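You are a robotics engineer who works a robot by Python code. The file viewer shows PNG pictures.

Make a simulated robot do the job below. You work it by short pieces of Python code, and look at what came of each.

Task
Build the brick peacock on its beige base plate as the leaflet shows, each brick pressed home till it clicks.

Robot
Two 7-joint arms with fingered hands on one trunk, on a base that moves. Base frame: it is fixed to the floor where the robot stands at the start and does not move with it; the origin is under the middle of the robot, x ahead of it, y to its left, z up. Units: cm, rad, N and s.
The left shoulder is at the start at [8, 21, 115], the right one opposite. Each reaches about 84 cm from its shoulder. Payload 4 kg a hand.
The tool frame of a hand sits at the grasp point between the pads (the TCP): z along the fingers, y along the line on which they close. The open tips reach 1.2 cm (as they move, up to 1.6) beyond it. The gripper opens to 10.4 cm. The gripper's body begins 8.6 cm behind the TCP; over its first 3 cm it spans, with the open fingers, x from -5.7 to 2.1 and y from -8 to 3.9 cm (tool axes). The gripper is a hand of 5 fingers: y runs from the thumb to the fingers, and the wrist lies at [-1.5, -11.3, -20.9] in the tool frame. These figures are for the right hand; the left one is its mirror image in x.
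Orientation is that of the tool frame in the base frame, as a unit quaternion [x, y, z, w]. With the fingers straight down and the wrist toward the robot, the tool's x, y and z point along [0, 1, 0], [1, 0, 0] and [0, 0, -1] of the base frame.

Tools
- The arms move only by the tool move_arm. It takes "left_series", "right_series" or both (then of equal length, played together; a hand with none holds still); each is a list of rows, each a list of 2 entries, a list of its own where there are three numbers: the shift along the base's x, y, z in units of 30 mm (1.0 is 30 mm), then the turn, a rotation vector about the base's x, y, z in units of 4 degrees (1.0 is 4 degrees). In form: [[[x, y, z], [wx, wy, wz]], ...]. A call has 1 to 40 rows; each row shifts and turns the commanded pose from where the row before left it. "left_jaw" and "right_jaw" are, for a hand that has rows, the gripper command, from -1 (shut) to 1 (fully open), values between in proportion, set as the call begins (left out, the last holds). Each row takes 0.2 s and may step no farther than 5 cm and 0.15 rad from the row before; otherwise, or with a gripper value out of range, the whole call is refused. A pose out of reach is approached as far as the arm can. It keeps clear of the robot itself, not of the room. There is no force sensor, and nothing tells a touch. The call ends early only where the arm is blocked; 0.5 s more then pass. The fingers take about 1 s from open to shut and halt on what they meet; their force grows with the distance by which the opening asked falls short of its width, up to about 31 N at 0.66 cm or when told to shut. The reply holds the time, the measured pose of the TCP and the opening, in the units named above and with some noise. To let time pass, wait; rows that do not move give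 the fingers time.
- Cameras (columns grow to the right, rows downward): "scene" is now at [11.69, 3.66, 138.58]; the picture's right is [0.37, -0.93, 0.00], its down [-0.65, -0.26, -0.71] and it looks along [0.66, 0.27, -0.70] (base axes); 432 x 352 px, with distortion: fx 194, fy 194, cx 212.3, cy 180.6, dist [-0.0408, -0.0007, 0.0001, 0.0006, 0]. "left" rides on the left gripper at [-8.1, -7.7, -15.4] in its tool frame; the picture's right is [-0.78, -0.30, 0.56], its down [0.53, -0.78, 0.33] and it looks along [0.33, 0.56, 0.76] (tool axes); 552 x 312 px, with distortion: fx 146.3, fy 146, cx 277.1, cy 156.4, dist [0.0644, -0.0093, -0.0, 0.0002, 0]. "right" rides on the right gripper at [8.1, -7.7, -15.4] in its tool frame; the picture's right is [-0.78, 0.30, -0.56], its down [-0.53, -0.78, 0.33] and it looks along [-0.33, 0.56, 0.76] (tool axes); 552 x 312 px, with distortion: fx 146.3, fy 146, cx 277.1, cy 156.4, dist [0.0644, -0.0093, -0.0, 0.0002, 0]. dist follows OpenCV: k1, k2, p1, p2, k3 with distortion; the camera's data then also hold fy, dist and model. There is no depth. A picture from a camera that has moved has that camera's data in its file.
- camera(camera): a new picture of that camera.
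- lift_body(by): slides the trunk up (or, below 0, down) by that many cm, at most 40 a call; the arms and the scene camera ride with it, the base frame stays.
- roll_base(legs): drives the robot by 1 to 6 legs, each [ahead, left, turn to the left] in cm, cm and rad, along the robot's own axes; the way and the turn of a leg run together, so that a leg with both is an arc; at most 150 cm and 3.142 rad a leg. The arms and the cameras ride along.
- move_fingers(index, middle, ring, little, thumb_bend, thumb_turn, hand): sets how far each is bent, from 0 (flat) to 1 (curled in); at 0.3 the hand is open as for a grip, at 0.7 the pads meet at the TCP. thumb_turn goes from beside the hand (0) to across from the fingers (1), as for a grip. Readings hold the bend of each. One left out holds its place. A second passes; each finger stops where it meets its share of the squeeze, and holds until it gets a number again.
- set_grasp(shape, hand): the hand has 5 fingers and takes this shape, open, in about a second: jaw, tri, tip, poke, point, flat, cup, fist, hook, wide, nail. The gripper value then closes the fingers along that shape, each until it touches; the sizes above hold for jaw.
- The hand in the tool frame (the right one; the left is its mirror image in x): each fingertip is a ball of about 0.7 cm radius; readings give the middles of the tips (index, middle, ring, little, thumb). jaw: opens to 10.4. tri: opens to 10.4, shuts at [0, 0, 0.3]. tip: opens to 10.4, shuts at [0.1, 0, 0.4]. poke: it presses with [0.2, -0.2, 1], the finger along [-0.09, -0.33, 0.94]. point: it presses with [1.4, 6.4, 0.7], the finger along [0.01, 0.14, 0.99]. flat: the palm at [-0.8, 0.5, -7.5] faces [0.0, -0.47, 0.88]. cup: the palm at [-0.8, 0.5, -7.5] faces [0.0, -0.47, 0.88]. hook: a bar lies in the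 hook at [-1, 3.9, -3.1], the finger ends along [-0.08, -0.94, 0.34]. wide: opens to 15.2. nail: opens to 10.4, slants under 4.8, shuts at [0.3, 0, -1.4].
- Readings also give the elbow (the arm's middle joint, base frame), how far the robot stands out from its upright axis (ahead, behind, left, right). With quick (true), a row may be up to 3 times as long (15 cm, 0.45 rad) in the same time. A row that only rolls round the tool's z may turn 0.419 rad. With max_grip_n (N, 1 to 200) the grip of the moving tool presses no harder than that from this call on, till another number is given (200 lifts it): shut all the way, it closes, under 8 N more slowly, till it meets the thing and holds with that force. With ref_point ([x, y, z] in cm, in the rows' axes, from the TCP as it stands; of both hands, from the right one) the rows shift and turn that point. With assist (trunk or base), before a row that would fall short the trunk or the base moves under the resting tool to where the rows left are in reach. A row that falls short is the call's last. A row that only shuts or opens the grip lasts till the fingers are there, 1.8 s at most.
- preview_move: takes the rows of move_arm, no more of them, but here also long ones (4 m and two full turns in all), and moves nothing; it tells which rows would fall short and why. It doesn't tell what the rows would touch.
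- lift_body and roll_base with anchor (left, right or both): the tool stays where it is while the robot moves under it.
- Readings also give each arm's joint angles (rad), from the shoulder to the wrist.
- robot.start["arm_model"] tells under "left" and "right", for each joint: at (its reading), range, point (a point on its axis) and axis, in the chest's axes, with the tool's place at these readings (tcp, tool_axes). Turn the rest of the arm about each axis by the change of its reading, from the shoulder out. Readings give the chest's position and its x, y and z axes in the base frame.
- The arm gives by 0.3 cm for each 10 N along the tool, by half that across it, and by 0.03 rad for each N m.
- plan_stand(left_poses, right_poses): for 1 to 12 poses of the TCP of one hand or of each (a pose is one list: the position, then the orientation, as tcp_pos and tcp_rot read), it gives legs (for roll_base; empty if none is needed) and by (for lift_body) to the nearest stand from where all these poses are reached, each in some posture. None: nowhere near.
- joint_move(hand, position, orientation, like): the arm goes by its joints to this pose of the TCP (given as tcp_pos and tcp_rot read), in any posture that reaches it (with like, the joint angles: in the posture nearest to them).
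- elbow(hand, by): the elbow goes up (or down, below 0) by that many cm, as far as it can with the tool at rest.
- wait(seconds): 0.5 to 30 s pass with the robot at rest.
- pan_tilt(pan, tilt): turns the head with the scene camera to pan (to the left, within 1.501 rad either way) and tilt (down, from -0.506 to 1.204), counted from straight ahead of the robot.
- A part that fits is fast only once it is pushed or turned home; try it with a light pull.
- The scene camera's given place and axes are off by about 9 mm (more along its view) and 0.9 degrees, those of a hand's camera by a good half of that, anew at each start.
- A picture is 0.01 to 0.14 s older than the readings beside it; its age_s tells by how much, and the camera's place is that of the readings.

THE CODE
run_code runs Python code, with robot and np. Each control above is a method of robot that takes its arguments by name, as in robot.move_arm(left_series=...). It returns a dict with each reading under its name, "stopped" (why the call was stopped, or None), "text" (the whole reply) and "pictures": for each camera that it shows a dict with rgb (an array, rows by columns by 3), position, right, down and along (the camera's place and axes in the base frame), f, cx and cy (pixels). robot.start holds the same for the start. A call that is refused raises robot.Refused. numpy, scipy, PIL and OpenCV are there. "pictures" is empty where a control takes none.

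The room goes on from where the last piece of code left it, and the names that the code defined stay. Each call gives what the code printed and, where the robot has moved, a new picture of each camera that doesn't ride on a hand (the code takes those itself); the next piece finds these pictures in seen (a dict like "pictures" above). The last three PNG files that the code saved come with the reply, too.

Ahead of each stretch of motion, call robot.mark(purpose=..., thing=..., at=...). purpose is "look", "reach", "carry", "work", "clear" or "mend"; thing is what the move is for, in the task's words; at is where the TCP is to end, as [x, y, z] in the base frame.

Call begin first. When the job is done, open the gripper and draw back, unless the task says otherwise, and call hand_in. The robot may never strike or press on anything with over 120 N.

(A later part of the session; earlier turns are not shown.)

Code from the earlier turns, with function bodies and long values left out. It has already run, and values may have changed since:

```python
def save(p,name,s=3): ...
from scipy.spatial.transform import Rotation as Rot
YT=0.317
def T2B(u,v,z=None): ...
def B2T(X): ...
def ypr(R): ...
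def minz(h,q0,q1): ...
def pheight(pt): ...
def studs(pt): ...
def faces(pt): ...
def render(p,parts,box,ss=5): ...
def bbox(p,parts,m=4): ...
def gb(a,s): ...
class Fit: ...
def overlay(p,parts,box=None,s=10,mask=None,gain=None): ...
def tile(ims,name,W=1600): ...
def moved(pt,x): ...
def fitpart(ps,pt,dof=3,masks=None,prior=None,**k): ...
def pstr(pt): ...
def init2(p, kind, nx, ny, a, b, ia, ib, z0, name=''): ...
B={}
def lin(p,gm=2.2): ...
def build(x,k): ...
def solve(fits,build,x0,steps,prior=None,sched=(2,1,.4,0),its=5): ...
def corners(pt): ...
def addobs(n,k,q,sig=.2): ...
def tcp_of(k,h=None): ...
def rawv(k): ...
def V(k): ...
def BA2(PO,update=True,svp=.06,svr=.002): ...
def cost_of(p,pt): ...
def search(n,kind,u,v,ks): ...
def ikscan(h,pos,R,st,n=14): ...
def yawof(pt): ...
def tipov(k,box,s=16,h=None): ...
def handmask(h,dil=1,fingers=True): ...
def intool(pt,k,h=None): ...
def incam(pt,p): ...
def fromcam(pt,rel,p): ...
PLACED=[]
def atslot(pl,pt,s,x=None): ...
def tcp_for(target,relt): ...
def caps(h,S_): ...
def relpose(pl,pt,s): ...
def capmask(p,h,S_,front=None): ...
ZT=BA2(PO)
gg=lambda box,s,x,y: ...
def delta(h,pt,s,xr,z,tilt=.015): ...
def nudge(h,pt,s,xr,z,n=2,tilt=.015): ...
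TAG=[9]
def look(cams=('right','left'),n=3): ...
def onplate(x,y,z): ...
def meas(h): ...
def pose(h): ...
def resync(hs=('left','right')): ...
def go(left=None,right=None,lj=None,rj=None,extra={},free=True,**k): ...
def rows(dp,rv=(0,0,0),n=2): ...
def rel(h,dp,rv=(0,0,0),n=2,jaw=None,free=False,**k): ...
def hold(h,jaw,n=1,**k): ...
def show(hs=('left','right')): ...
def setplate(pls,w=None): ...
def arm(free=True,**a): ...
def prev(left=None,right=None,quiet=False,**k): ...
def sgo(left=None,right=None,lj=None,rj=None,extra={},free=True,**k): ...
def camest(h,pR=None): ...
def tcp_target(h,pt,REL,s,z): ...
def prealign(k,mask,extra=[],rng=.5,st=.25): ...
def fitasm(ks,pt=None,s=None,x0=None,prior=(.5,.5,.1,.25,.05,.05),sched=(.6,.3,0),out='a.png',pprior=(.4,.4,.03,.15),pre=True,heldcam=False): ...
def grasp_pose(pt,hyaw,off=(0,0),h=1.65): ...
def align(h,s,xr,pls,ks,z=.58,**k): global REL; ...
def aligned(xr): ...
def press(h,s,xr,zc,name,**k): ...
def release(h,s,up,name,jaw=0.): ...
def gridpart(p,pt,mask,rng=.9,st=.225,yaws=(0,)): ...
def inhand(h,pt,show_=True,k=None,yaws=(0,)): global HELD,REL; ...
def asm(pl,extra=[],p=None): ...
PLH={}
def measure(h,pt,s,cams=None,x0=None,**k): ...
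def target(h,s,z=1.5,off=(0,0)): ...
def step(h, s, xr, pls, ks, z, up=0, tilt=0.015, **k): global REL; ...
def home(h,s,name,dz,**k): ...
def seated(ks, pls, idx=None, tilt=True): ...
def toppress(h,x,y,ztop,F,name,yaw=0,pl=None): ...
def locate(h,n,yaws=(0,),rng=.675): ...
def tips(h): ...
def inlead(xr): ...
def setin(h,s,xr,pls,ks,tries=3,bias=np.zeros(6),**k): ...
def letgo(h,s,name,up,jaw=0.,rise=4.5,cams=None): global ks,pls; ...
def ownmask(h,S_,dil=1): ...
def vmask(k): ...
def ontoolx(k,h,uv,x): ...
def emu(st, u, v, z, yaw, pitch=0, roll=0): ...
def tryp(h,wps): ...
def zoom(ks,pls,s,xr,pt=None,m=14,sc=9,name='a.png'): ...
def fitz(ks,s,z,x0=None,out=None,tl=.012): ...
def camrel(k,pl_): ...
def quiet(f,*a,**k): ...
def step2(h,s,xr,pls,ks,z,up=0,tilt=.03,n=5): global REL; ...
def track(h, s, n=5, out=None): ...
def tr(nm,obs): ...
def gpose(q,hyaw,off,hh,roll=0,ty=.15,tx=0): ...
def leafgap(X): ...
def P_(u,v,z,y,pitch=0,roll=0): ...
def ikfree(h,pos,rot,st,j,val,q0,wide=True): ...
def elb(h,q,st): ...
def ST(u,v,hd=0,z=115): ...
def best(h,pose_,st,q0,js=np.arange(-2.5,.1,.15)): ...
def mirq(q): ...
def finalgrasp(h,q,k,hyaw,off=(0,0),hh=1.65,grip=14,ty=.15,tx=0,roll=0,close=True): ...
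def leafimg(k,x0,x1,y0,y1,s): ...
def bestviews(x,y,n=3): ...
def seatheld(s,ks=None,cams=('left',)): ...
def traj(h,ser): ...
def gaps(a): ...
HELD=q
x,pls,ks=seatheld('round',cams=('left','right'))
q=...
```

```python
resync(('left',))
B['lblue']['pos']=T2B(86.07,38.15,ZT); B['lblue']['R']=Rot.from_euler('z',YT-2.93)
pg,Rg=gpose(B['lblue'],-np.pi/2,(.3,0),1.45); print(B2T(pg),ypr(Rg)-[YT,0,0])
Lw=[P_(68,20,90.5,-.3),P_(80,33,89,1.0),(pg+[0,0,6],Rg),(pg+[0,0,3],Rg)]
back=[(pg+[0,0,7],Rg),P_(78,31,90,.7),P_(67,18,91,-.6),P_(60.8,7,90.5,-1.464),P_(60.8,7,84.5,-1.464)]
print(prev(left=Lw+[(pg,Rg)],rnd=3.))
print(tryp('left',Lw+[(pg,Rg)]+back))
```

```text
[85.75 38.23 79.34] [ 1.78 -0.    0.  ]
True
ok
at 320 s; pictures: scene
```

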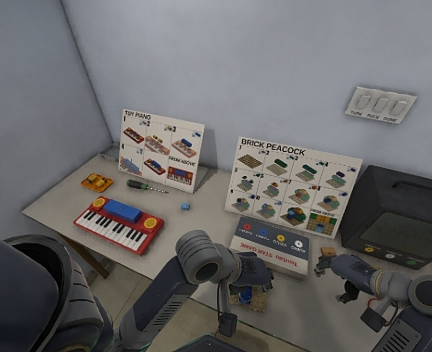

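```python
robot.mark(purpose='reach',thing='light blue slope brick',at=list(pg))
sgo(left=Lw,lj=0.,rnd=3.)
q,k=locate('left','lblue',(0,.1,-.1)); show(); save(V(k),'b.png',2)
```

```text
left read-cmd T [ 0.37 -0.08 -0.08] [-0.0, 0.0, 0.002] w 5.23
l148 lblue T [86.07 38.15 77.89] yawT -2.930 tilt 0.000 0.000 -> lblue T [86.35 38.41 77.97] yawT -2.926 tilt 0.000 0.000
left T [86.12 38.16 82.26] yprT [1.784, -0.0, 0.0] w 5.23 q [-0.19  0.75  0.31  1.04 -0.87 -1.79  1.55] elbT [57.81 23.78 95.77]
right T [ 69.72 -13.07  88.1 ] yprT [0.742, -0.001, 0.002] w 5.27 q [-0.17  0.14  0.53  2.11  0.52 -1.87 -0.86] elbT [ 41.58 -12.61  89.24]
t 326.1 baseT [31.19  7.07] 0.323 chest z 119.14
at 326 s; pictures: scene, c.png, b.png
```

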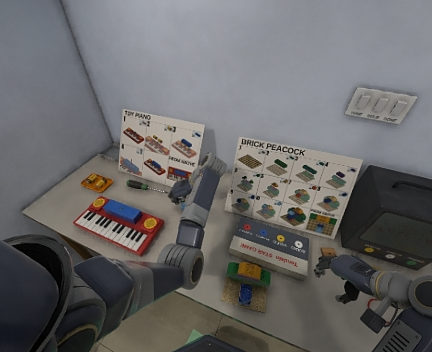

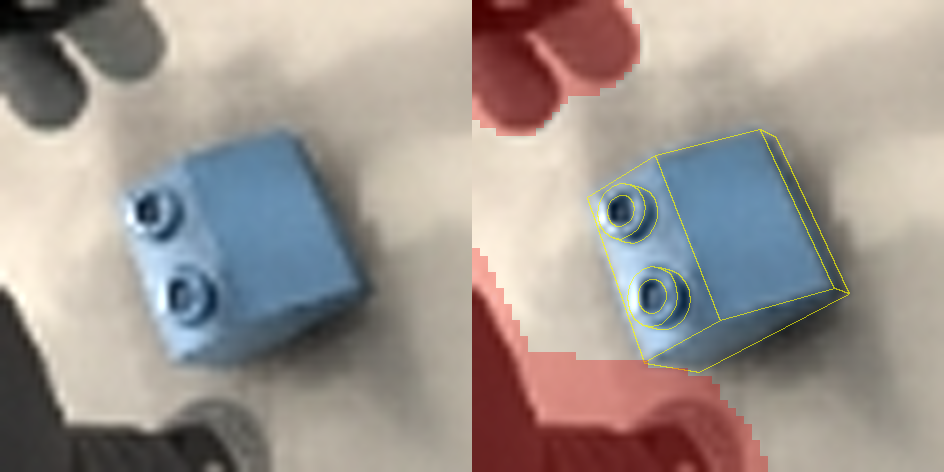

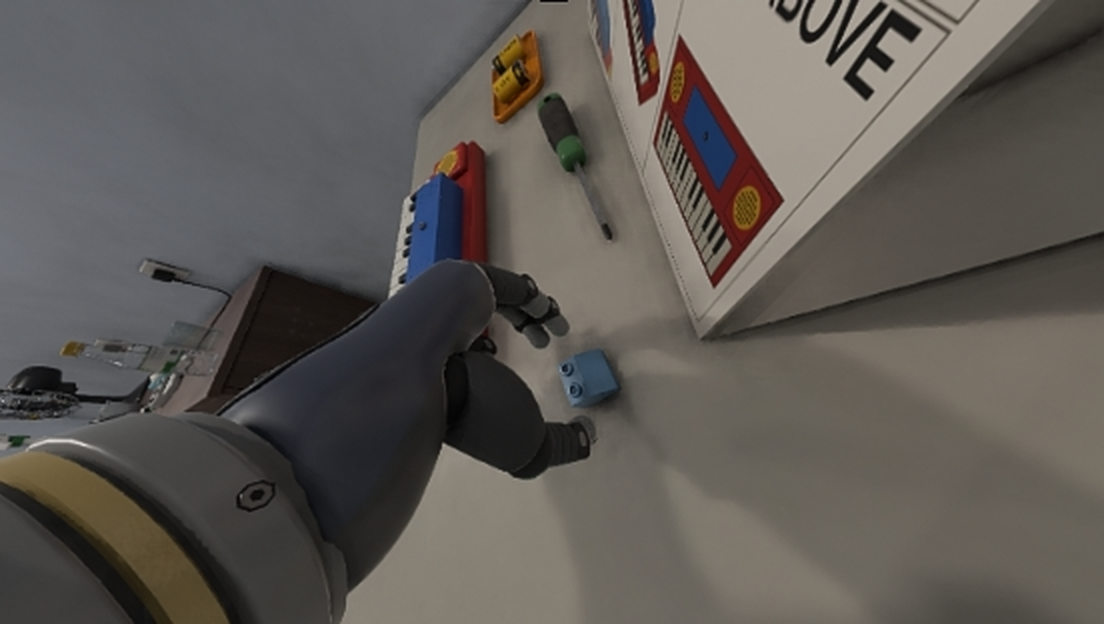

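```python
B['lblue']=q
finalgrasp('left',q,k,-np.pi/2,(.28,0),1.42,ty=.2,close=False)
q,k=locate('left','lblue',(0,)); print(intool(q,k)[0],tips('left')); show(('left',))
```

```text
left read-cmd T [-0.02 -0.21 -0.11] [0.0, 0.002, 0.006] w 5.23
l149 lblue T [86.35 38.41 77.97] yawT -2.926 tilt 0.000 0.000 -> lblue T [86.33 38.37 77.96] yawT -2.920 tilt 0.000 0.000
[-0.38 -0.05  1.33] [-0.76  3.27  0.37  0.89  3.34  0.4   0.01 -3.38  0.37]
left T [85.95 38.34 79.29] yprT [1.792, 0.001, 0.002] w 5.23 q [-0.18  0.73  0.32  0.97 -0.86 -1.73  1.61] elbT [57.2  23.57 95.53]
t 327.4 baseT [31.19  7.07] 0.323 chest z 119.14
at 327 s; pictures: scene, c.png
```

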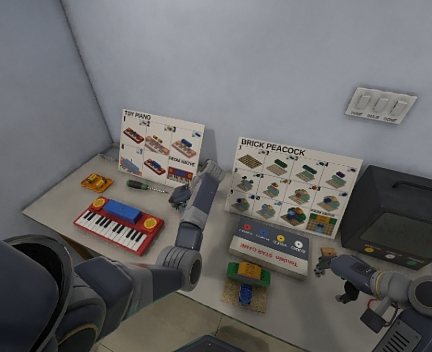

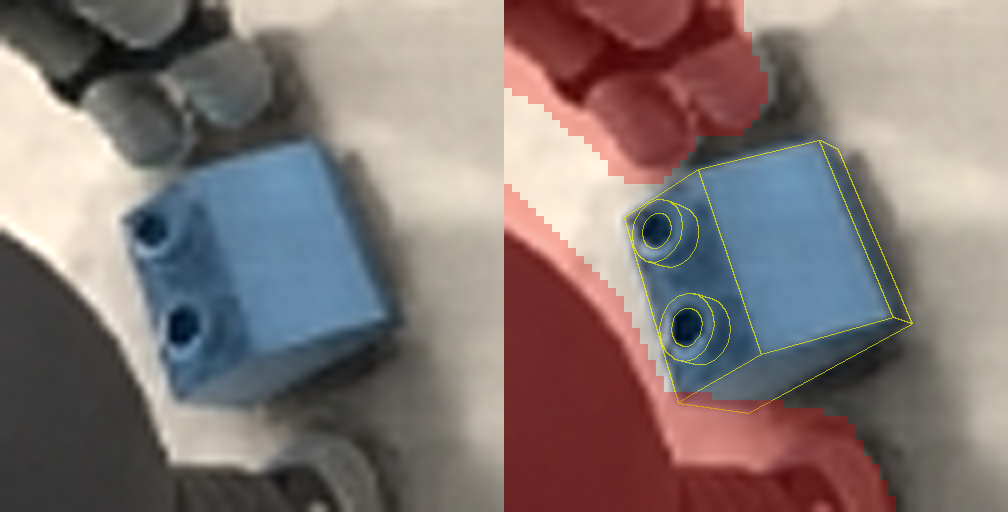

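```python
hold('left',-1,max_grip_n=14); hold('left',-1,n=2)
B['lblue']=q; inhand('left',q); show(('left',))
k='l%d'%(TAG[0]-1); q=dict(HELD); q['pos']=np.r_[HELD['pos'][:2],77.93]; q['R']=Rot.from_euler('z',yawof(HELD))
q,sd=fitpart([V(k)],q,3,masks=[vmask(k)],prior=[1,1,.15],sched=(.5,.3,0)); print(pstr(q),intool(q,k)[0])
```

```text
left read-cmd T [-0.01 -0.24 -0.1 ] [-0.0, -0.0, -0.0] w 2.88
   left read-cmd T [-0.01 -0.24 -0.09] [-0.0, -0.0, -0.0] w 2.65
l150 lblue T [86.48 38.06 78.07] yawT -2.912 tilt -0.005 0.013 in tool [-0.46 -0.34  1.24] tips [-0.86  1.92  0.47  0.9   1.89  0.32  0.01 -2.25  0.32]
left T [85.96 38.3  79.31] yprT [1.786, -0.0, 0.0] w 2.65 q [-0.18  0.73  0.32  0.97 -0.86 -1.73  1.61] elbT [57.2  23.57 95.53]
t 329.6 baseT [31.19  7.07] 0.323 chest z 119.14
lblue T [86.4  38.14 77.93] yawT -2.924 tilt 0.000 0.000 [-0.4  -0.25  1.38]
at 330 s; pictures: scene, b.png
```

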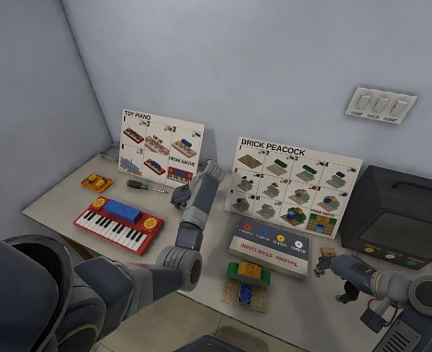

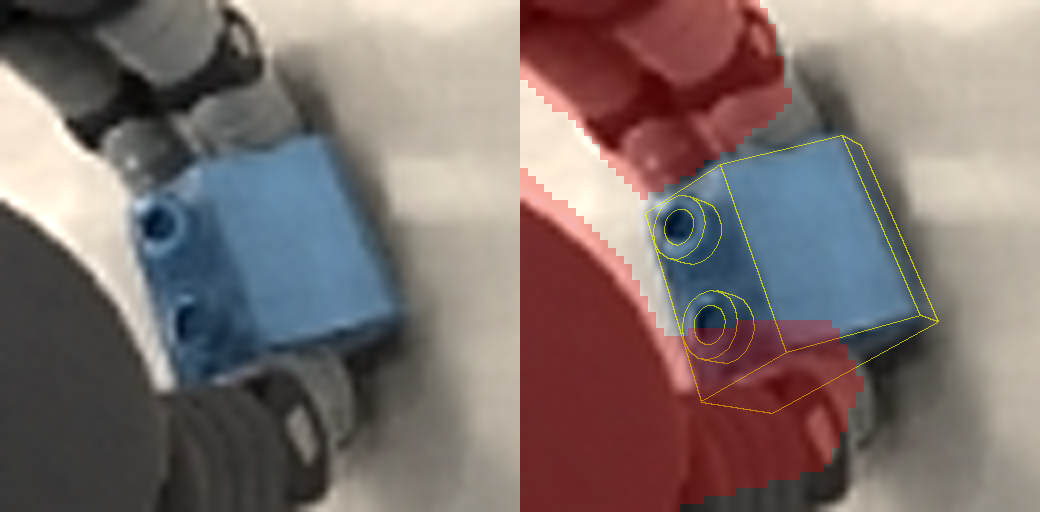

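```python
HELD=q; REL=incam(q,V(k)); print(HELD.get('flip'))
ph,Rh=target('left','lblue',1.4); p0,R0=pose('left'); print(B2T(ph),ypr(Rh)-[YT,0,0])
Lw=[(p0+[0,0,6],R0),P_(78,31,90,.7),P_(67,18,91,-.6),(ph+T2B(-.2,0,3.5),Rh),(ph,Rh)]
print(prev(left=Lw+[(ph-[0,0,2.5],Rh)],rnd=3.))
robot.mark(purpose='carry',thing='light blue slope brick',at=list(ph-[0,0,1.4]))
sgo(left=Lw,rnd=3.); show()
xr,pls,ks=track('left','lblue',out='a.png')
```

```text
None
[61.15  6.71 87.1 ] [-1.47  0.    0.  ]
True
   left read-cmd T [-0.03 -0.24 -0.15] [0.0, 0.0, -0.003] w 2.59
left T [61.11  6.47 86.95] yprT [-1.469, -0.0, 0.0] w 2.59 q [-0.37  0.09 -0.05  2.09  0.57 -1.78 -0.81] elbT [39.72 27.48 88.71]
right T [ 69.74 -13.1   88.09] yprT [0.742, -0.001, 0.002] w 5.27 q [-0.17  0.15  0.53  2.1   0.52 -1.87 -0.86] elbT [ 41.65 -12.3   89.32]
t 336.4 baseT [31.19  7.07] 0.323 chest z 119.07
['l151', 'r151'] plate T [64.07  7.37 77.9 ] yawT 0.109 tilt 0.000 0.000 cam [-10.92   6.63  24.24] 
 free  [-0.207, -0.233, 1.296, 0.015, 0.02, -0.009] 
 rigid [-0.207, -0.254, 1.256, -0.005, -0.002, 0.002] 
 fixz  [-0.202, -0.251, 1.256, 0.011, 0.008, -0.0] 
 tips [-0.86  1.92  0.47  0.89  1.84  0.39  0.01 -2.25  0.32]
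at 336 s; pictures: scene, a.png
```

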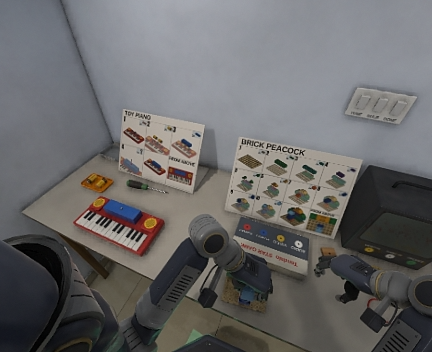

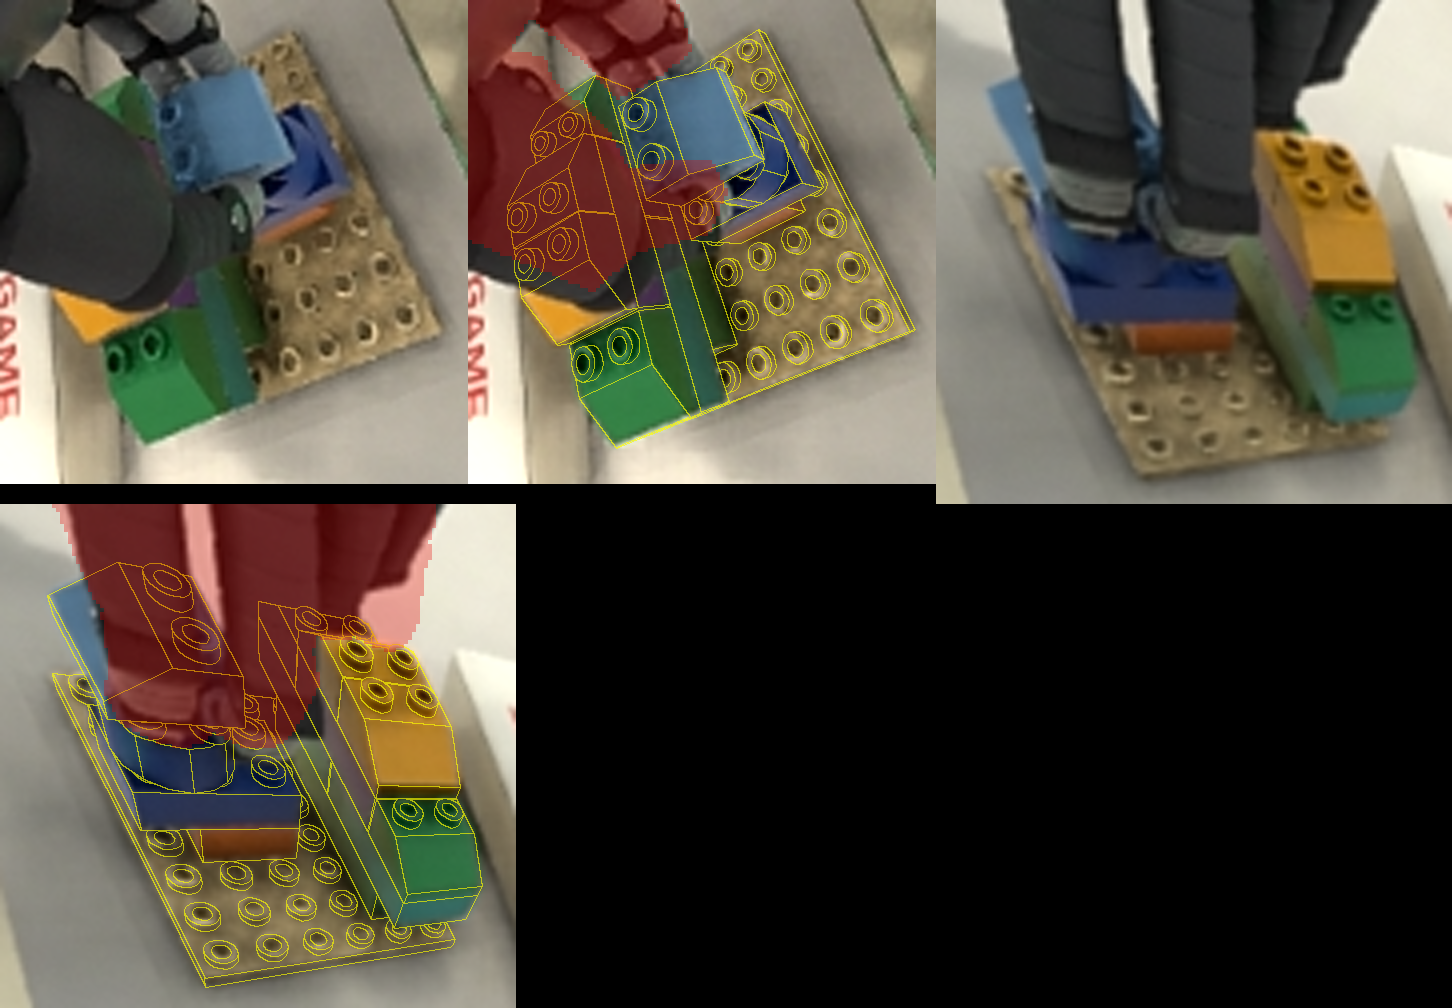

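```python
xr,pls=quiet(fitz,ks,'lblue',1.30,xr); print(xr); REL=incam(atslot(pls[0],HELD,'lblue',xr),V(ks[0]))
d=B['plate']['R'].apply([.17,.11,-.65])
arm(False,left_series=rows(d*[1,1,.4],(0,0,-.008),n=1)+rows(d*[0,0,.6],n=2))
xr,pls,ks=track('left','lblue')
```

```text
[-0.21 -0.25  0.01  1.3   0.   -0.  ]
   left read-cmd T [ 0.01 -0.09 -0.13] [-0.002, 0.002, 0.001] w 2.59
['l152', 'r152'] plate T [64.14  7.39 77.86] yawT 0.108 tilt 0.000 0.000 cam [-10.62   6.8   23.63] 
 free  [0.058, -0.103, 0.712, 0.007, 0.007, -0.023] 
 rigid [0.061, -0.135, 0.667, 0.005, 0.002, -0.002] 
 fixz  [0.058, -0.114, 0.667, 0.003, 0.002, -0.005] 
 tips [-0.86  1.92  0.47  0.89  1.84  0.39  0.01 -2.25  0.32]
at 337 s; pictures: scene
```

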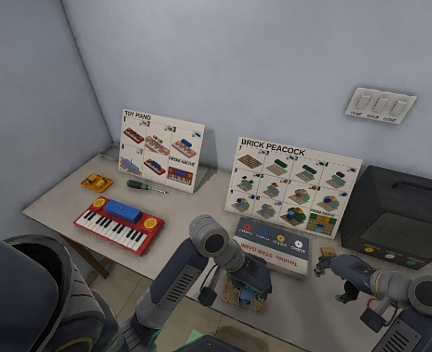

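```python
d=B['plate']['R'].apply([-.04,.07,-.13])
arm(False,left_series=rows(d,n=2))
xr,pls,ks=track('left','lblue')
```

```text
left read-cmd T [ 0.08 -0.21 -0.04] [-0.002, 0.002, 0.001] w 2.59
['l153', 'r153'] plate T [64.13  7.39 77.86] yawT 0.108 tilt 0.000 0.000 cam [-10.58   6.73  23.56] 
 free  [0.084, -0.143, 0.673, 0.005, 0.02, -0.014] 
 rigid [0.095, -0.192, 0.623, 0.005, 0.002, -0.003] 
 fixz  [0.101, -0.162, 0.623, 0.002, 0.002, -0.002] 
 tips [-0.86  1.92  0.47  0.89  1.84  0.39  0.01 -2.25  0.32]
at 338 s; pictures: scene
```

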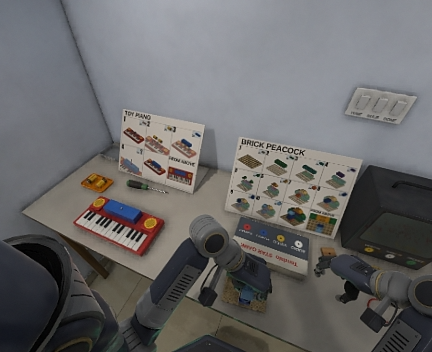

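```python
d=B['plate']['R'].apply([-.04,.06,-.10])
arm(False,left_series=rows(d,n=2))
xr,pls,ks=track('left','lblue')
```

```text
left read-cmd T [-0.02 -0.23 -0.02] [-0.002, 0.002, 0.001] w 2.59
['l154', 'r154'] plate T [64.09  7.38 77.85] yawT 0.110 tilt 0.000 0.000 cam [-10.7    6.91  23.43] 
 free  [-0.038, -0.015, 0.491, 0.001, 0.015, -0.018] 
 rigid [-0.051, -0.018, 0.487, 0.003, 0.002, -0.002] 
 fixz  [-0.029, -0.024, 0.487, -0.003, 0.003, -0.001] 
 tips [-0.86  1.92  0.47  0.89  1.84  0.39  0.01 -2.25  0.32]
at 339 s; pictures: scene
```

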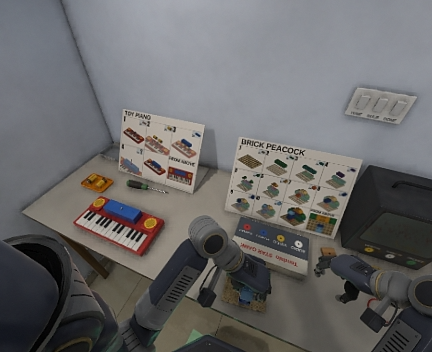

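```python
arm(False,left_series=rows(B['plate']['R'].apply([.015,0,-.34]),n=3))
xr,pls,ks=track('left','lblue')
for z in (.43,.33): x_,p_=quiet(fitz,ks,'lblue',z); print(z,np.round(x_,3).tolist())
```

```text
left read-cmd T [ 0.03 -0.11  0.1 ] [-0.002, 0.0, 0.001] w 2.6
['l155', 'r155'] plate T [64.01  7.38 77.81] yawT 0.107 tilt 0.000 0.000 cam [-10.66   6.83  23.31] 
 free  [0.066, -0.064, 0.435, 0.0, 0.012, -0.027] 
 rigid [0.058, -0.095, 0.358, 0.006, 0.001, -0.004] 
 fixz  [0.064, -0.082, 0.358, -0.006, 0.003, -0.0] 
 tips [-0.86  1.92  0.47  0.89  1.84  0.39  0.03 -2.38  0.36]
0.43 [0.049, -0.068, -0.004, 0.43, 0.002, -0.004]
0.33 [0.073, -0.103, -0.009, 0.33, 0.001, 0.0]
at 339 s; pictures: scene
```

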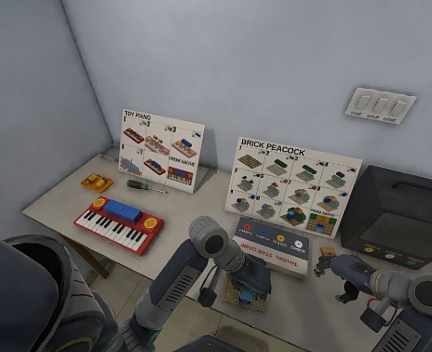

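```python
xr,pls=quiet(fitz,ks,'lblue',.43); REL=incam(atslot(pls[0],HELD,'lblue',xr),V(ks[0]))
d=B['plate']['R'].apply([-.04,.06,0])
arm(False,left_series=rows([0,0,.36],n=2)+rows(d,n=1)+rows([0,0,-.14],n=1))
xr,pls,ks=track('left','lblue')
```

```text
left read-cmd T [ 0.15 -0.15 -0.02] [-0.002, 0.002, 0.001] w 2.58
['l156', 'r156'] plate T [64.18  7.35 77.86] yawT 0.108 tilt 0.000 0.000 cam [-10.68   7.01  23.34] 
 free  [0.005, 0.082, 0.454, 0.001, 0.001, -0.018] 
 rigid [-0.012, 0.105, 0.473, -0.007, 0.002, -0.004] 
 fixz  [0.009, 0.083, 0.473, 0.01, -0.004, -0.006] 
 tips [-0.86  1.92  0.47  0.89  1.84  0.39  0.03 -2.38  0.36]
at 341 s; pictures: scene
```

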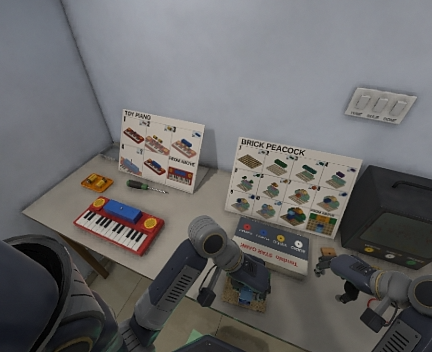

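```python
arm(False,left_series=rows(B['plate']['R'].apply([-.02,-.035,-.03]),n=1)+rows([0,0,-.27],n=3))
xr,pls,ks=track('left','lblue')
for z in (.43,.33): x_,p_=quiet(fitz,ks,'lblue',z); print(z,np.round(x_,3).tolist())
```

```text
left read-cmd T [ 0.08 -0.09  0.26] [-0.002, 0.0, 0.001] w 2.65
['l157', 'r157'] plate T [64.09  7.36 77.9 ] yawT 0.105 tilt 0.000 0.000 cam [-10.73   6.92  23.22] 
 free  [0.037, 0.02, 0.357, 0.005, 0.001, -0.027] 
 rigid [-0.012, 0.037, 0.357, -0.003, 0.002, -0.005] 
 fixz  [0.033, 0.022, 0.357, 0.007, 0.001, -0.002] 
 tips [-0.8   1.86  0.38  0.82  1.95  0.42  0.03 -2.38  0.36]
0.43 [0.002, 0.042, 0.018, 0.43, 0.002, -0.004]
0.33 [0.036, 0.015, 0.006, 0.33, -0.0, -0.002]
at 342 s; pictures: scene
```

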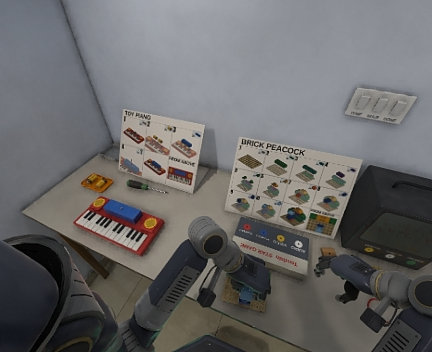

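```python
xr,pls,ks=home('left','lblue','light blue slope brick',1.1); print(tips('left')); print(camrel(ks[0],pls[0]))
x,pls,ks=seatheld('lblue',cams=('left','right'))
```

```text
left read-cmd T [-0.04 -0.13  0.79] [-0.009, -0.007, -0.0] w 2.21
l158 plate T [64.1   7.36 77.8 ] yawT 0.105 tilt 0.000 0.000 res 9.5
r158 plate T [64.23  7.04 77.93] yawT 0.101 tilt 0.000 0.000 res 10.9
rel: x,y,z [-0.    0.02  0.04] yaw,rx,ry [0.007, -0.011, -0.012] sd [0.017, 0.03, 0.038, 0.01, 0.02, 0.017]
in-hand shift [-0.16  0.   -0.04] [-0.002, -0.009, -0.01]
[-0.7   1.85  0.41  1.05  1.84  0.32  0.13 -2.24  0.19]
[-10.91   7.05  22.7 ]
res [9.3, 11.4]
   lblue [0.074, -0.019, -0.027] sd [0.04, 0.017, 0.016]
at 343 s; pictures: scene, a.png
```

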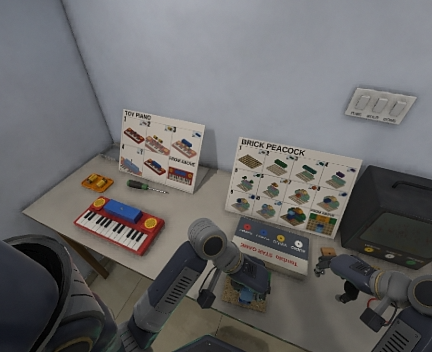

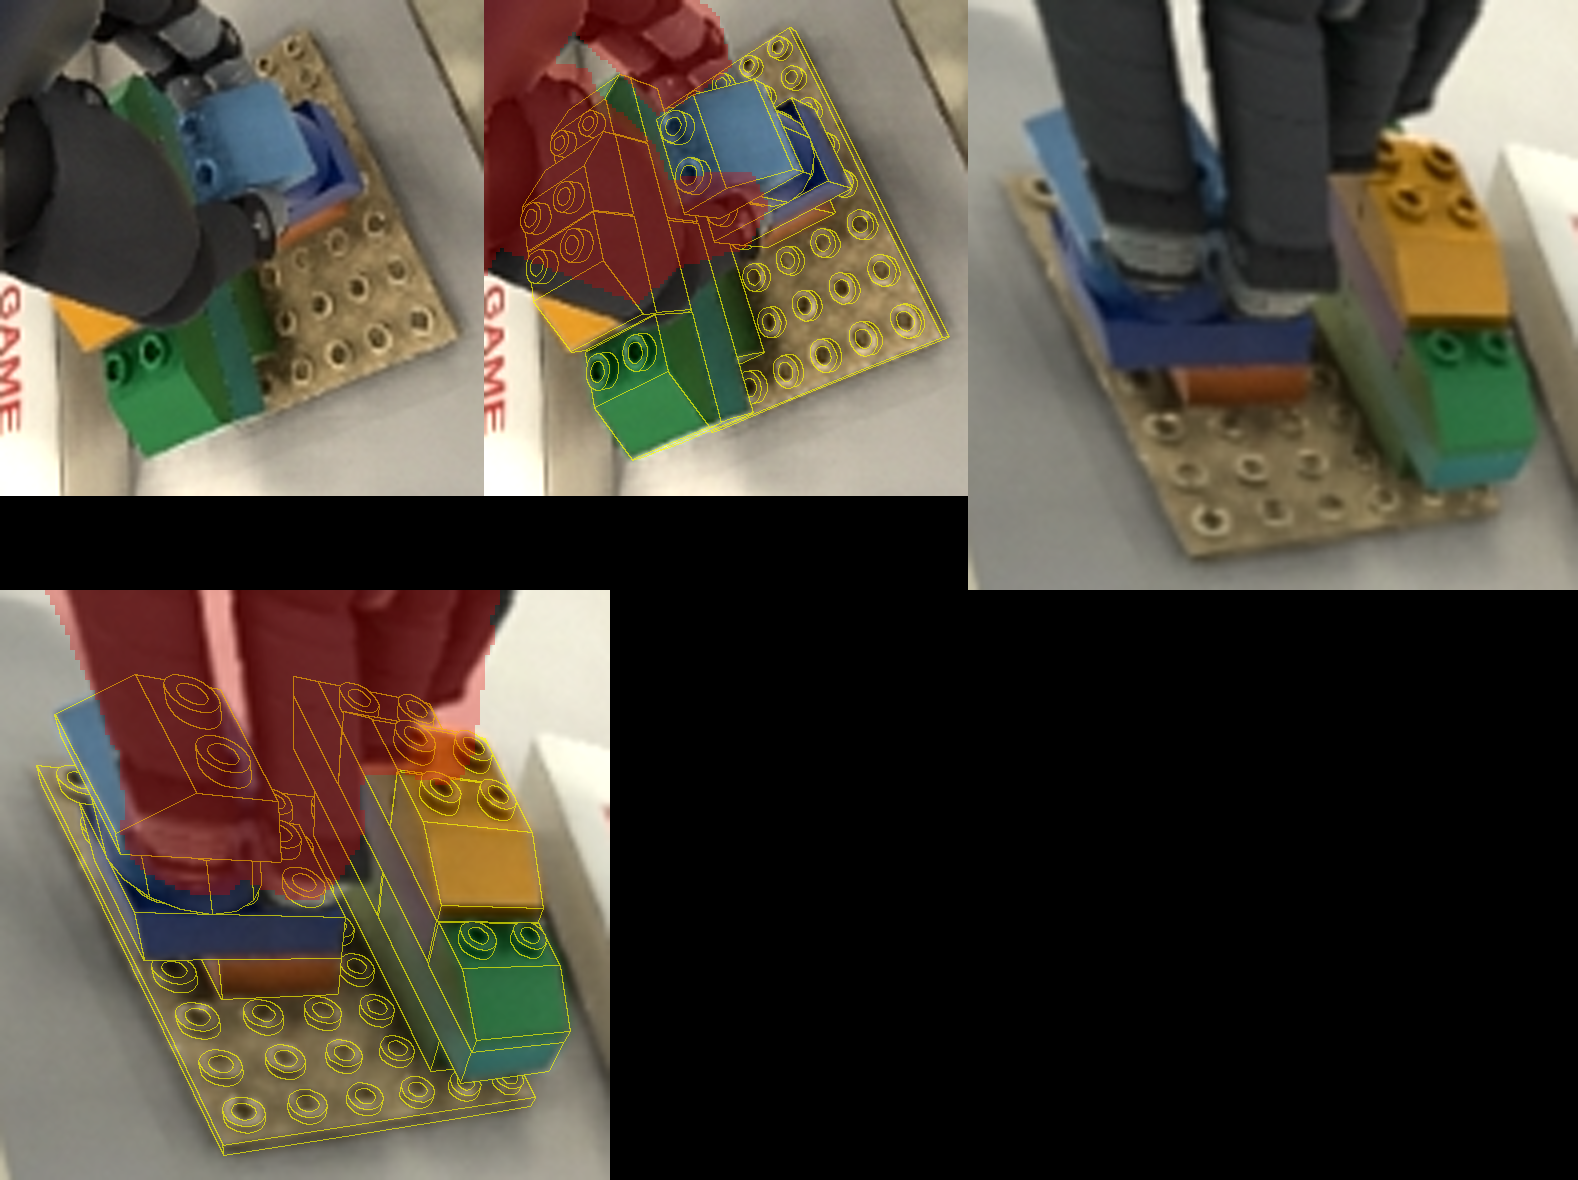

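```python
rel('left',[0,0,-.22],n=2)
x,pls,ks=seatheld('lblue',cams=('left','right')); print(camrel(ks[0],pls[0]))
```

```text
left read-cmd T [-0.03 -0.16  0.97] [-0.007, -0.007, -0.0] w 2.24
res [8.8, 10.4]
   lblue [0.026, -0.016, -0.01] sd [0.038, 0.014, 0.016]
[-10.92   7.01  22.69]
at 344 s; pictures: scene
```

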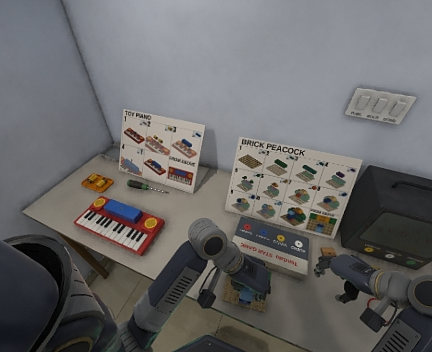

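```python
robot.mark(purpose='work',thing='light blue slope brick, light pull check',at=list(pose('left')[0]+[0,0,1.35]))
rel('left',[0,0,1.35],n=4)
ks=look(('left','right'),n=6); PLACED.append((dict(HELD),'lblue'))
try:
    _,pls=fitasm(ks,pprior=(.4,.4,.03,.5)); x=seated(ks,pls,[len(PLACED)-1]); print(np.round(x[:12],3))
finally: PLACED.pop()
print(camrel(ks[0],pls[0])); show(('left',))
```

```text
left read-cmd T [ 0.18 -0.19 -0.11] [-0.002, 0.002, 0.001] w 2.2
l161 plate T [64.28  7.33 77.86] yawT 0.115 tilt 0.000 0.000 res 9.9
r161 plate T [64.35  6.87 78.01] yawT 0.094 tilt 0.000 0.000 res 11.0
res [9.6, 11.0]
   lblue [0.128, -0.033, -0.022] sd [0.04, 0.016, 0.017]
[-0.04 -0.03 -0.    0.01 -0.01  0.01 -0.04  0.01  0.01 -0.01 -0.    0.01]
[-10.75   7.03  23.03]
left T [61.33  6.71 85.67] yprT [-1.473, 0.002, -0.002] w 2.2 q [-0.36  0.07 -0.05  2.06  0.57 -1.75 -0.85] elbT [39.22 28.12 89.29]
t 344.8 baseT [31.2   7.07] 0.323 chest z 119.11
at 345 s; pictures: scene, a.png
```

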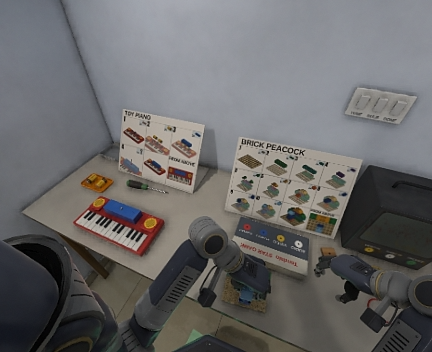

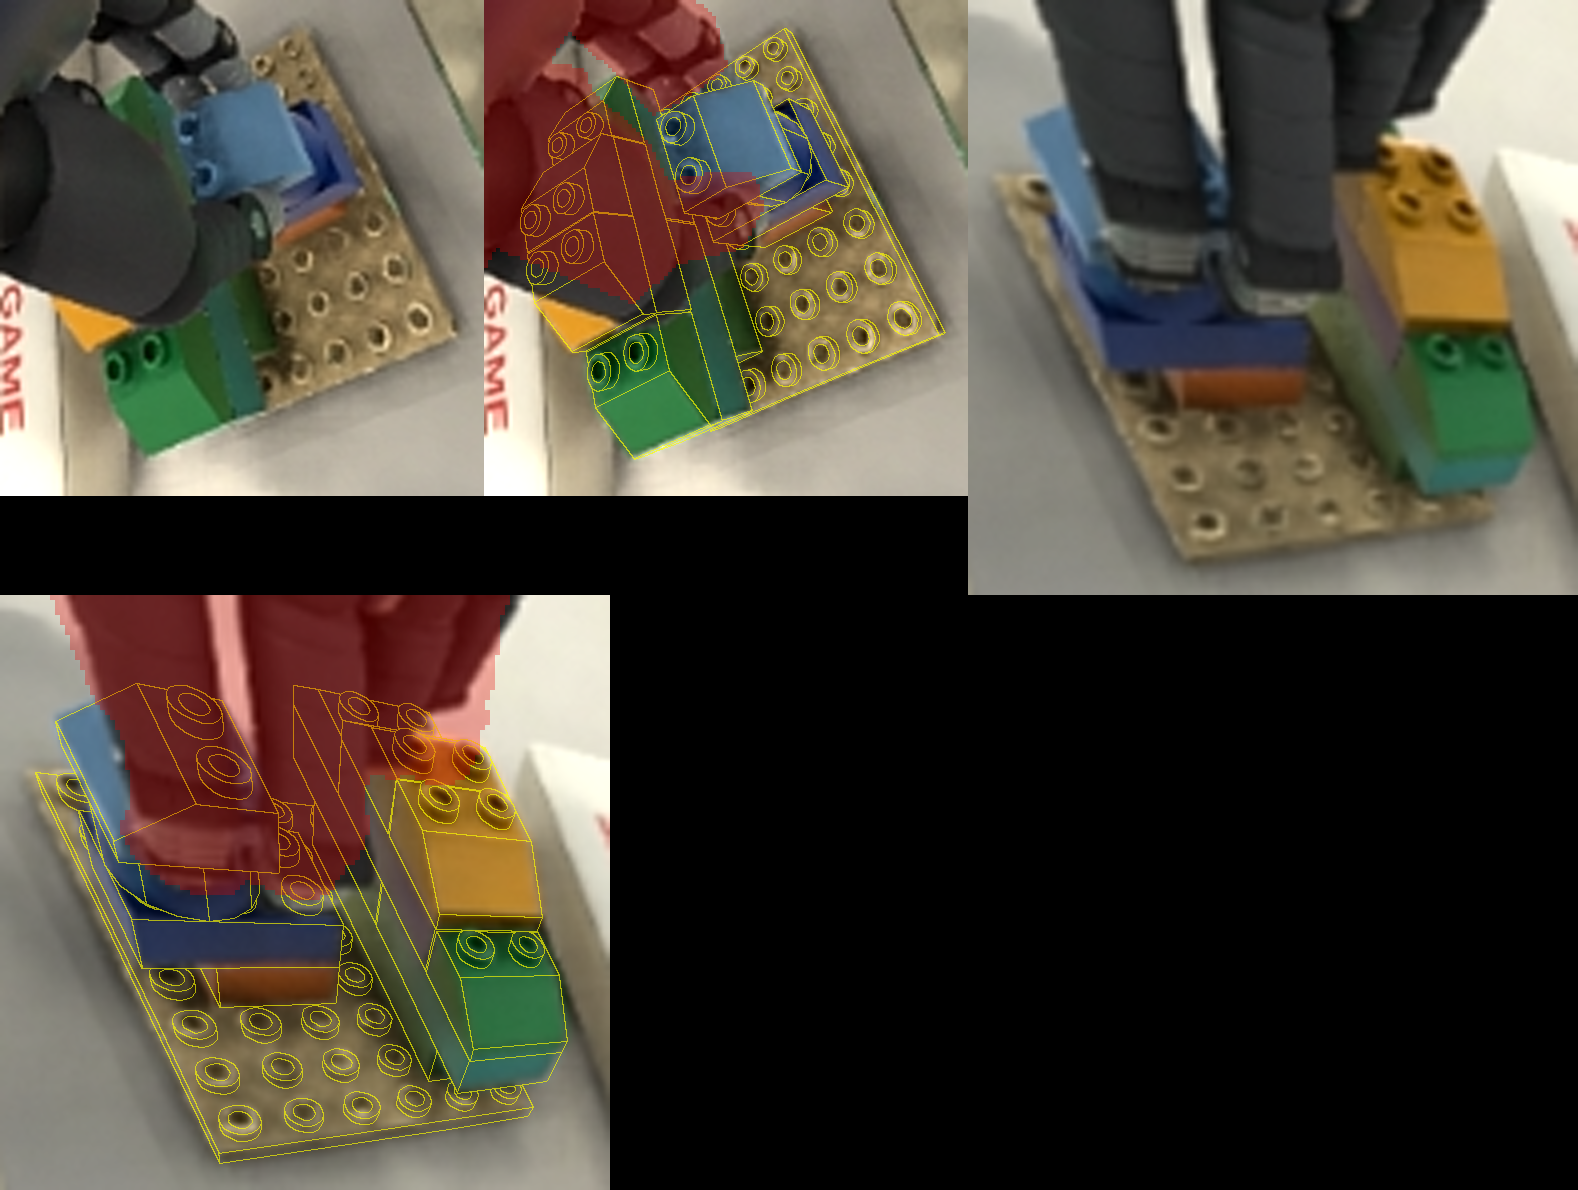

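```python
rel('left',[0,0,.4],n=2)
ks=look(('left','right'),n=6)
def fit6(ks,extra=True):
    if extra: PLACED.append((dict(HELD),'lblue'))
    try:
        out=[]; ims=[]
        for k in ks:
            p=V(k); m=vmask(k); pl=B['plate']; y=prealign(k,m); x0=np.r_[y,0,0]
            F=Fit(p,asm(moved(pl,x0),[],p),mask=m,ss=4)
            x,sd=solve([F],lambda x,_:asm(moved(pl,x),[],p),x0,[.04,.04,.008,.05,.008,.008],prior=[.5,.5,.05,.5,.08,.08],sched=(.8,.4,0),its=6)
            q=moved(pl,x); out.append(q); print(k,pstr(q),'res %.1f'%F.sc)
            bx=bbox(p,asm(q,[],p),5); ims+=list(overlay(p,asm(q,[],p),bx,s=5,mask=m))
        tile(ims,'a.png')
        x=seated(ks,out,list(range(len(PLACED)))[-3:])
    finally:
        if extra: PLACED.pop()
    return out
pls=fit6(ks); show(('left',))
```

```text
left read-cmd T [ 0.13 -0.23 -0.05] [-0.002, 0.004, 0.001] w 2.19
l162 plate T [63.67  7.29 78.43] yawT 0.093 tilt 0.068 -0.011 res 9.4
r162 plate T [64.    6.93 78.3 ] yawT 0.102 tilt 0.039 0.007 res 10.8
res [9.3, 10.5]
   blue [0.086, -0.013, -0.006] sd [0.025, 0.007, 0.006]
   round [0.098, -0.024, -0.054] sd [0.051, 0.022, 0.015]
   lblue [0.056, -0.015, -0.049] sd [0.044, 0.014, 0.019]
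left T [61.28  6.67 86.13] yprT [-1.473, 0.001, -0.004] w 2.19 q [-0.36  0.07 -0.05  2.08  0.57 -1.76 -0.84] elbT [39.21 27.88 88.97]
t 345.6 baseT [31.19  7.07] 0.323 chest z 119.12
at 346 s; pictures: scene, a.png
```

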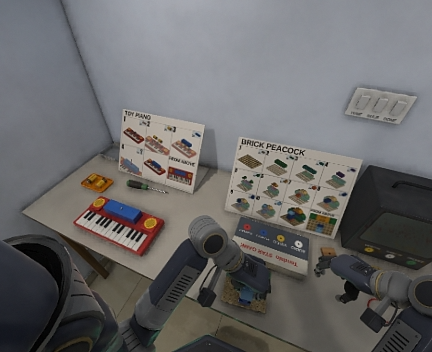

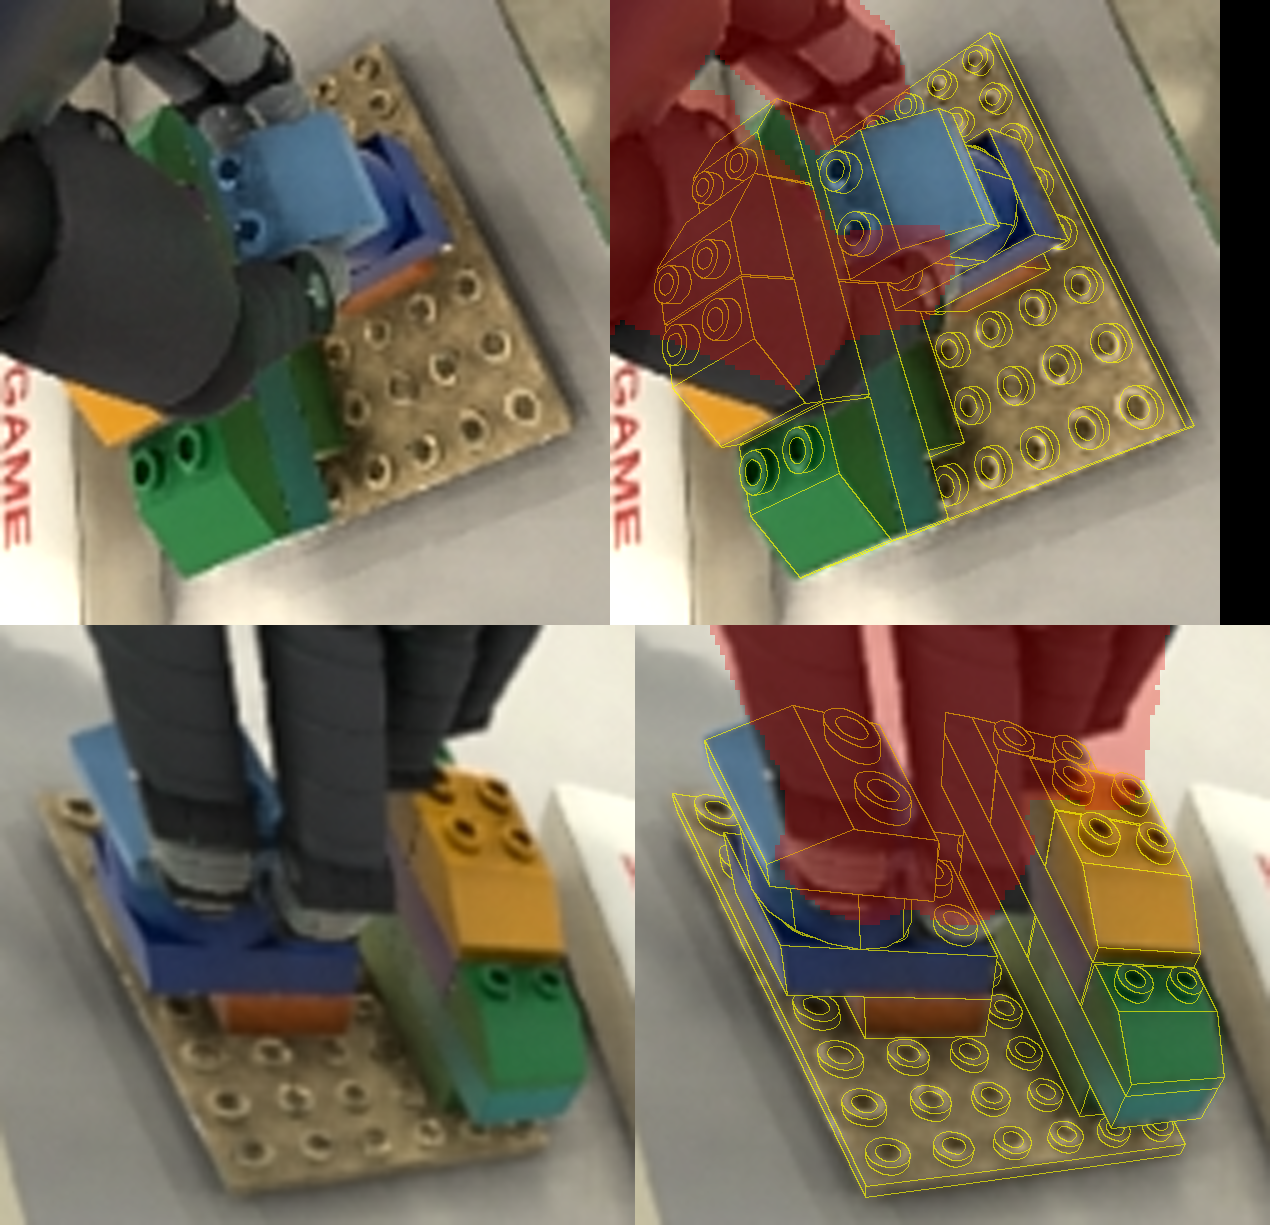

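```python
robot.mark(purpose='work',thing='light blue slope brick, pressed home',at=list(pose('left')[0]-[0,0,.8]))
arm(False,left_series=rows([0,0,-.7],n=3)+rows([0,0,-.85],n=3))
ks=look(('left','right'),n=6); pls=fit6(ks); print(camrel(ks[0],pls[0]))
```

```text
left read-cmd T [ 0.07 -0.15  0.87] [-0.009, -0.007, -0.0] w 2.19
l163 plate T [64.04  7.31 77.94] yawT 0.106 tilt 0.009 -0.008 res 9.5
r163 plate T [63.92  6.82 77.89] yawT 0.122 tilt 0.040 -0.022 res 10.7
res [9.4, 10.6]
   blue [-0.003, -0.003, 0.012] sd [0.025, 0.007, 0.006]
   round [-0.008, 0.012, 0.006] sd [0.066, 0.03, 0.028]
   lblue [-0.048, -0.002, -0.031] sd [0.04, 0.016, 0.018]
[-11.     6.87  22.56]
at 347 s; pictures: scene, a.png
```

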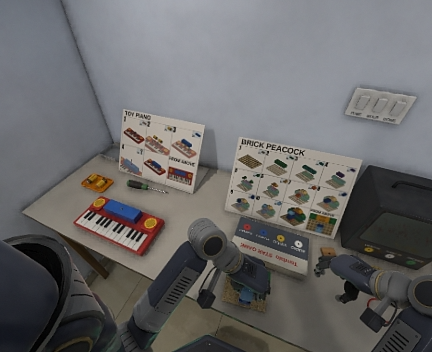

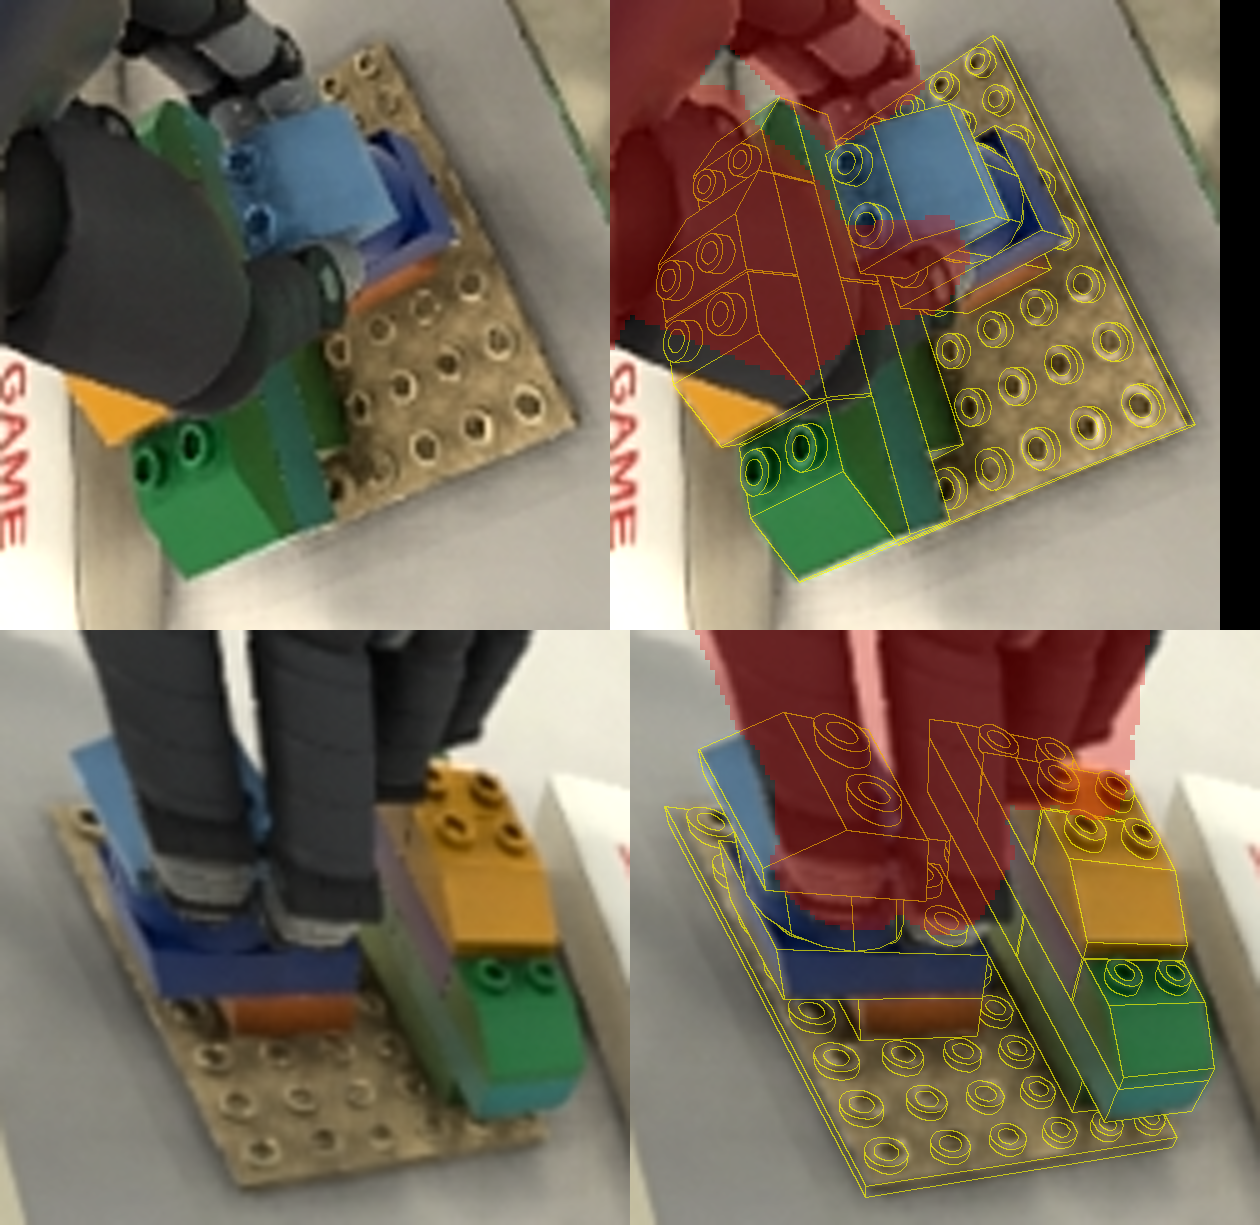

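```python
x=letgo('left','lblue','light blue slope brick',.5,jaw=0.,rise=5.5)
show(); print(pstr(B['plate']))
for k in ks: save(V(k),k[0]+'.png',2)
```

```text
left read-cmd T [ 0.02 -0.17  0.42] [-0.004, -0.004, -0.0] w 2.19
   left read-cmd T [0.1  0.06 0.11] [-0.002, 0.002, 0.004] w 5.17
   left read-cmd T [ 0.21  0.   -0.06] [-0.002, 0.0, 0.001] w 5.17
l164 plate T [64.1   7.38 78.05] yawT 0.115 tilt 0.000 0.000 res 9.1
r164 plate T [64.29  6.9  77.9 ] yawT 0.112 tilt 0.000 0.000 res 11.1
res [9.0, 11.0]
   lblue [-0.032, -0.002, 0.015] sd [0.017, 0.006, 0.007]
left T [61.36  6.9  90.57] yprT [-1.473, 0.002, -0.0] w 5.17 q [-0.36  0.2  -0.05  2.14  0.61 -1.92 -0.73] elbT [42.86 26.51 88.93]
right T [ 69.89 -13.19  88.23] yprT [0.742, -0.001, 0.002] w 5.27 q [-0.17  0.15  0.53  2.11  0.52 -1.87 -0.85] elbT [ 41.51 -12.54  88.91]
t 350.1 baseT [31.19  7.07] 0.323 chest z 119.1
plate T [64.19  7.14 77.89] yawT 0.114 tilt 0.000 0.000
at 350 s; pictures: scene, a.png, l.png, r.png
```

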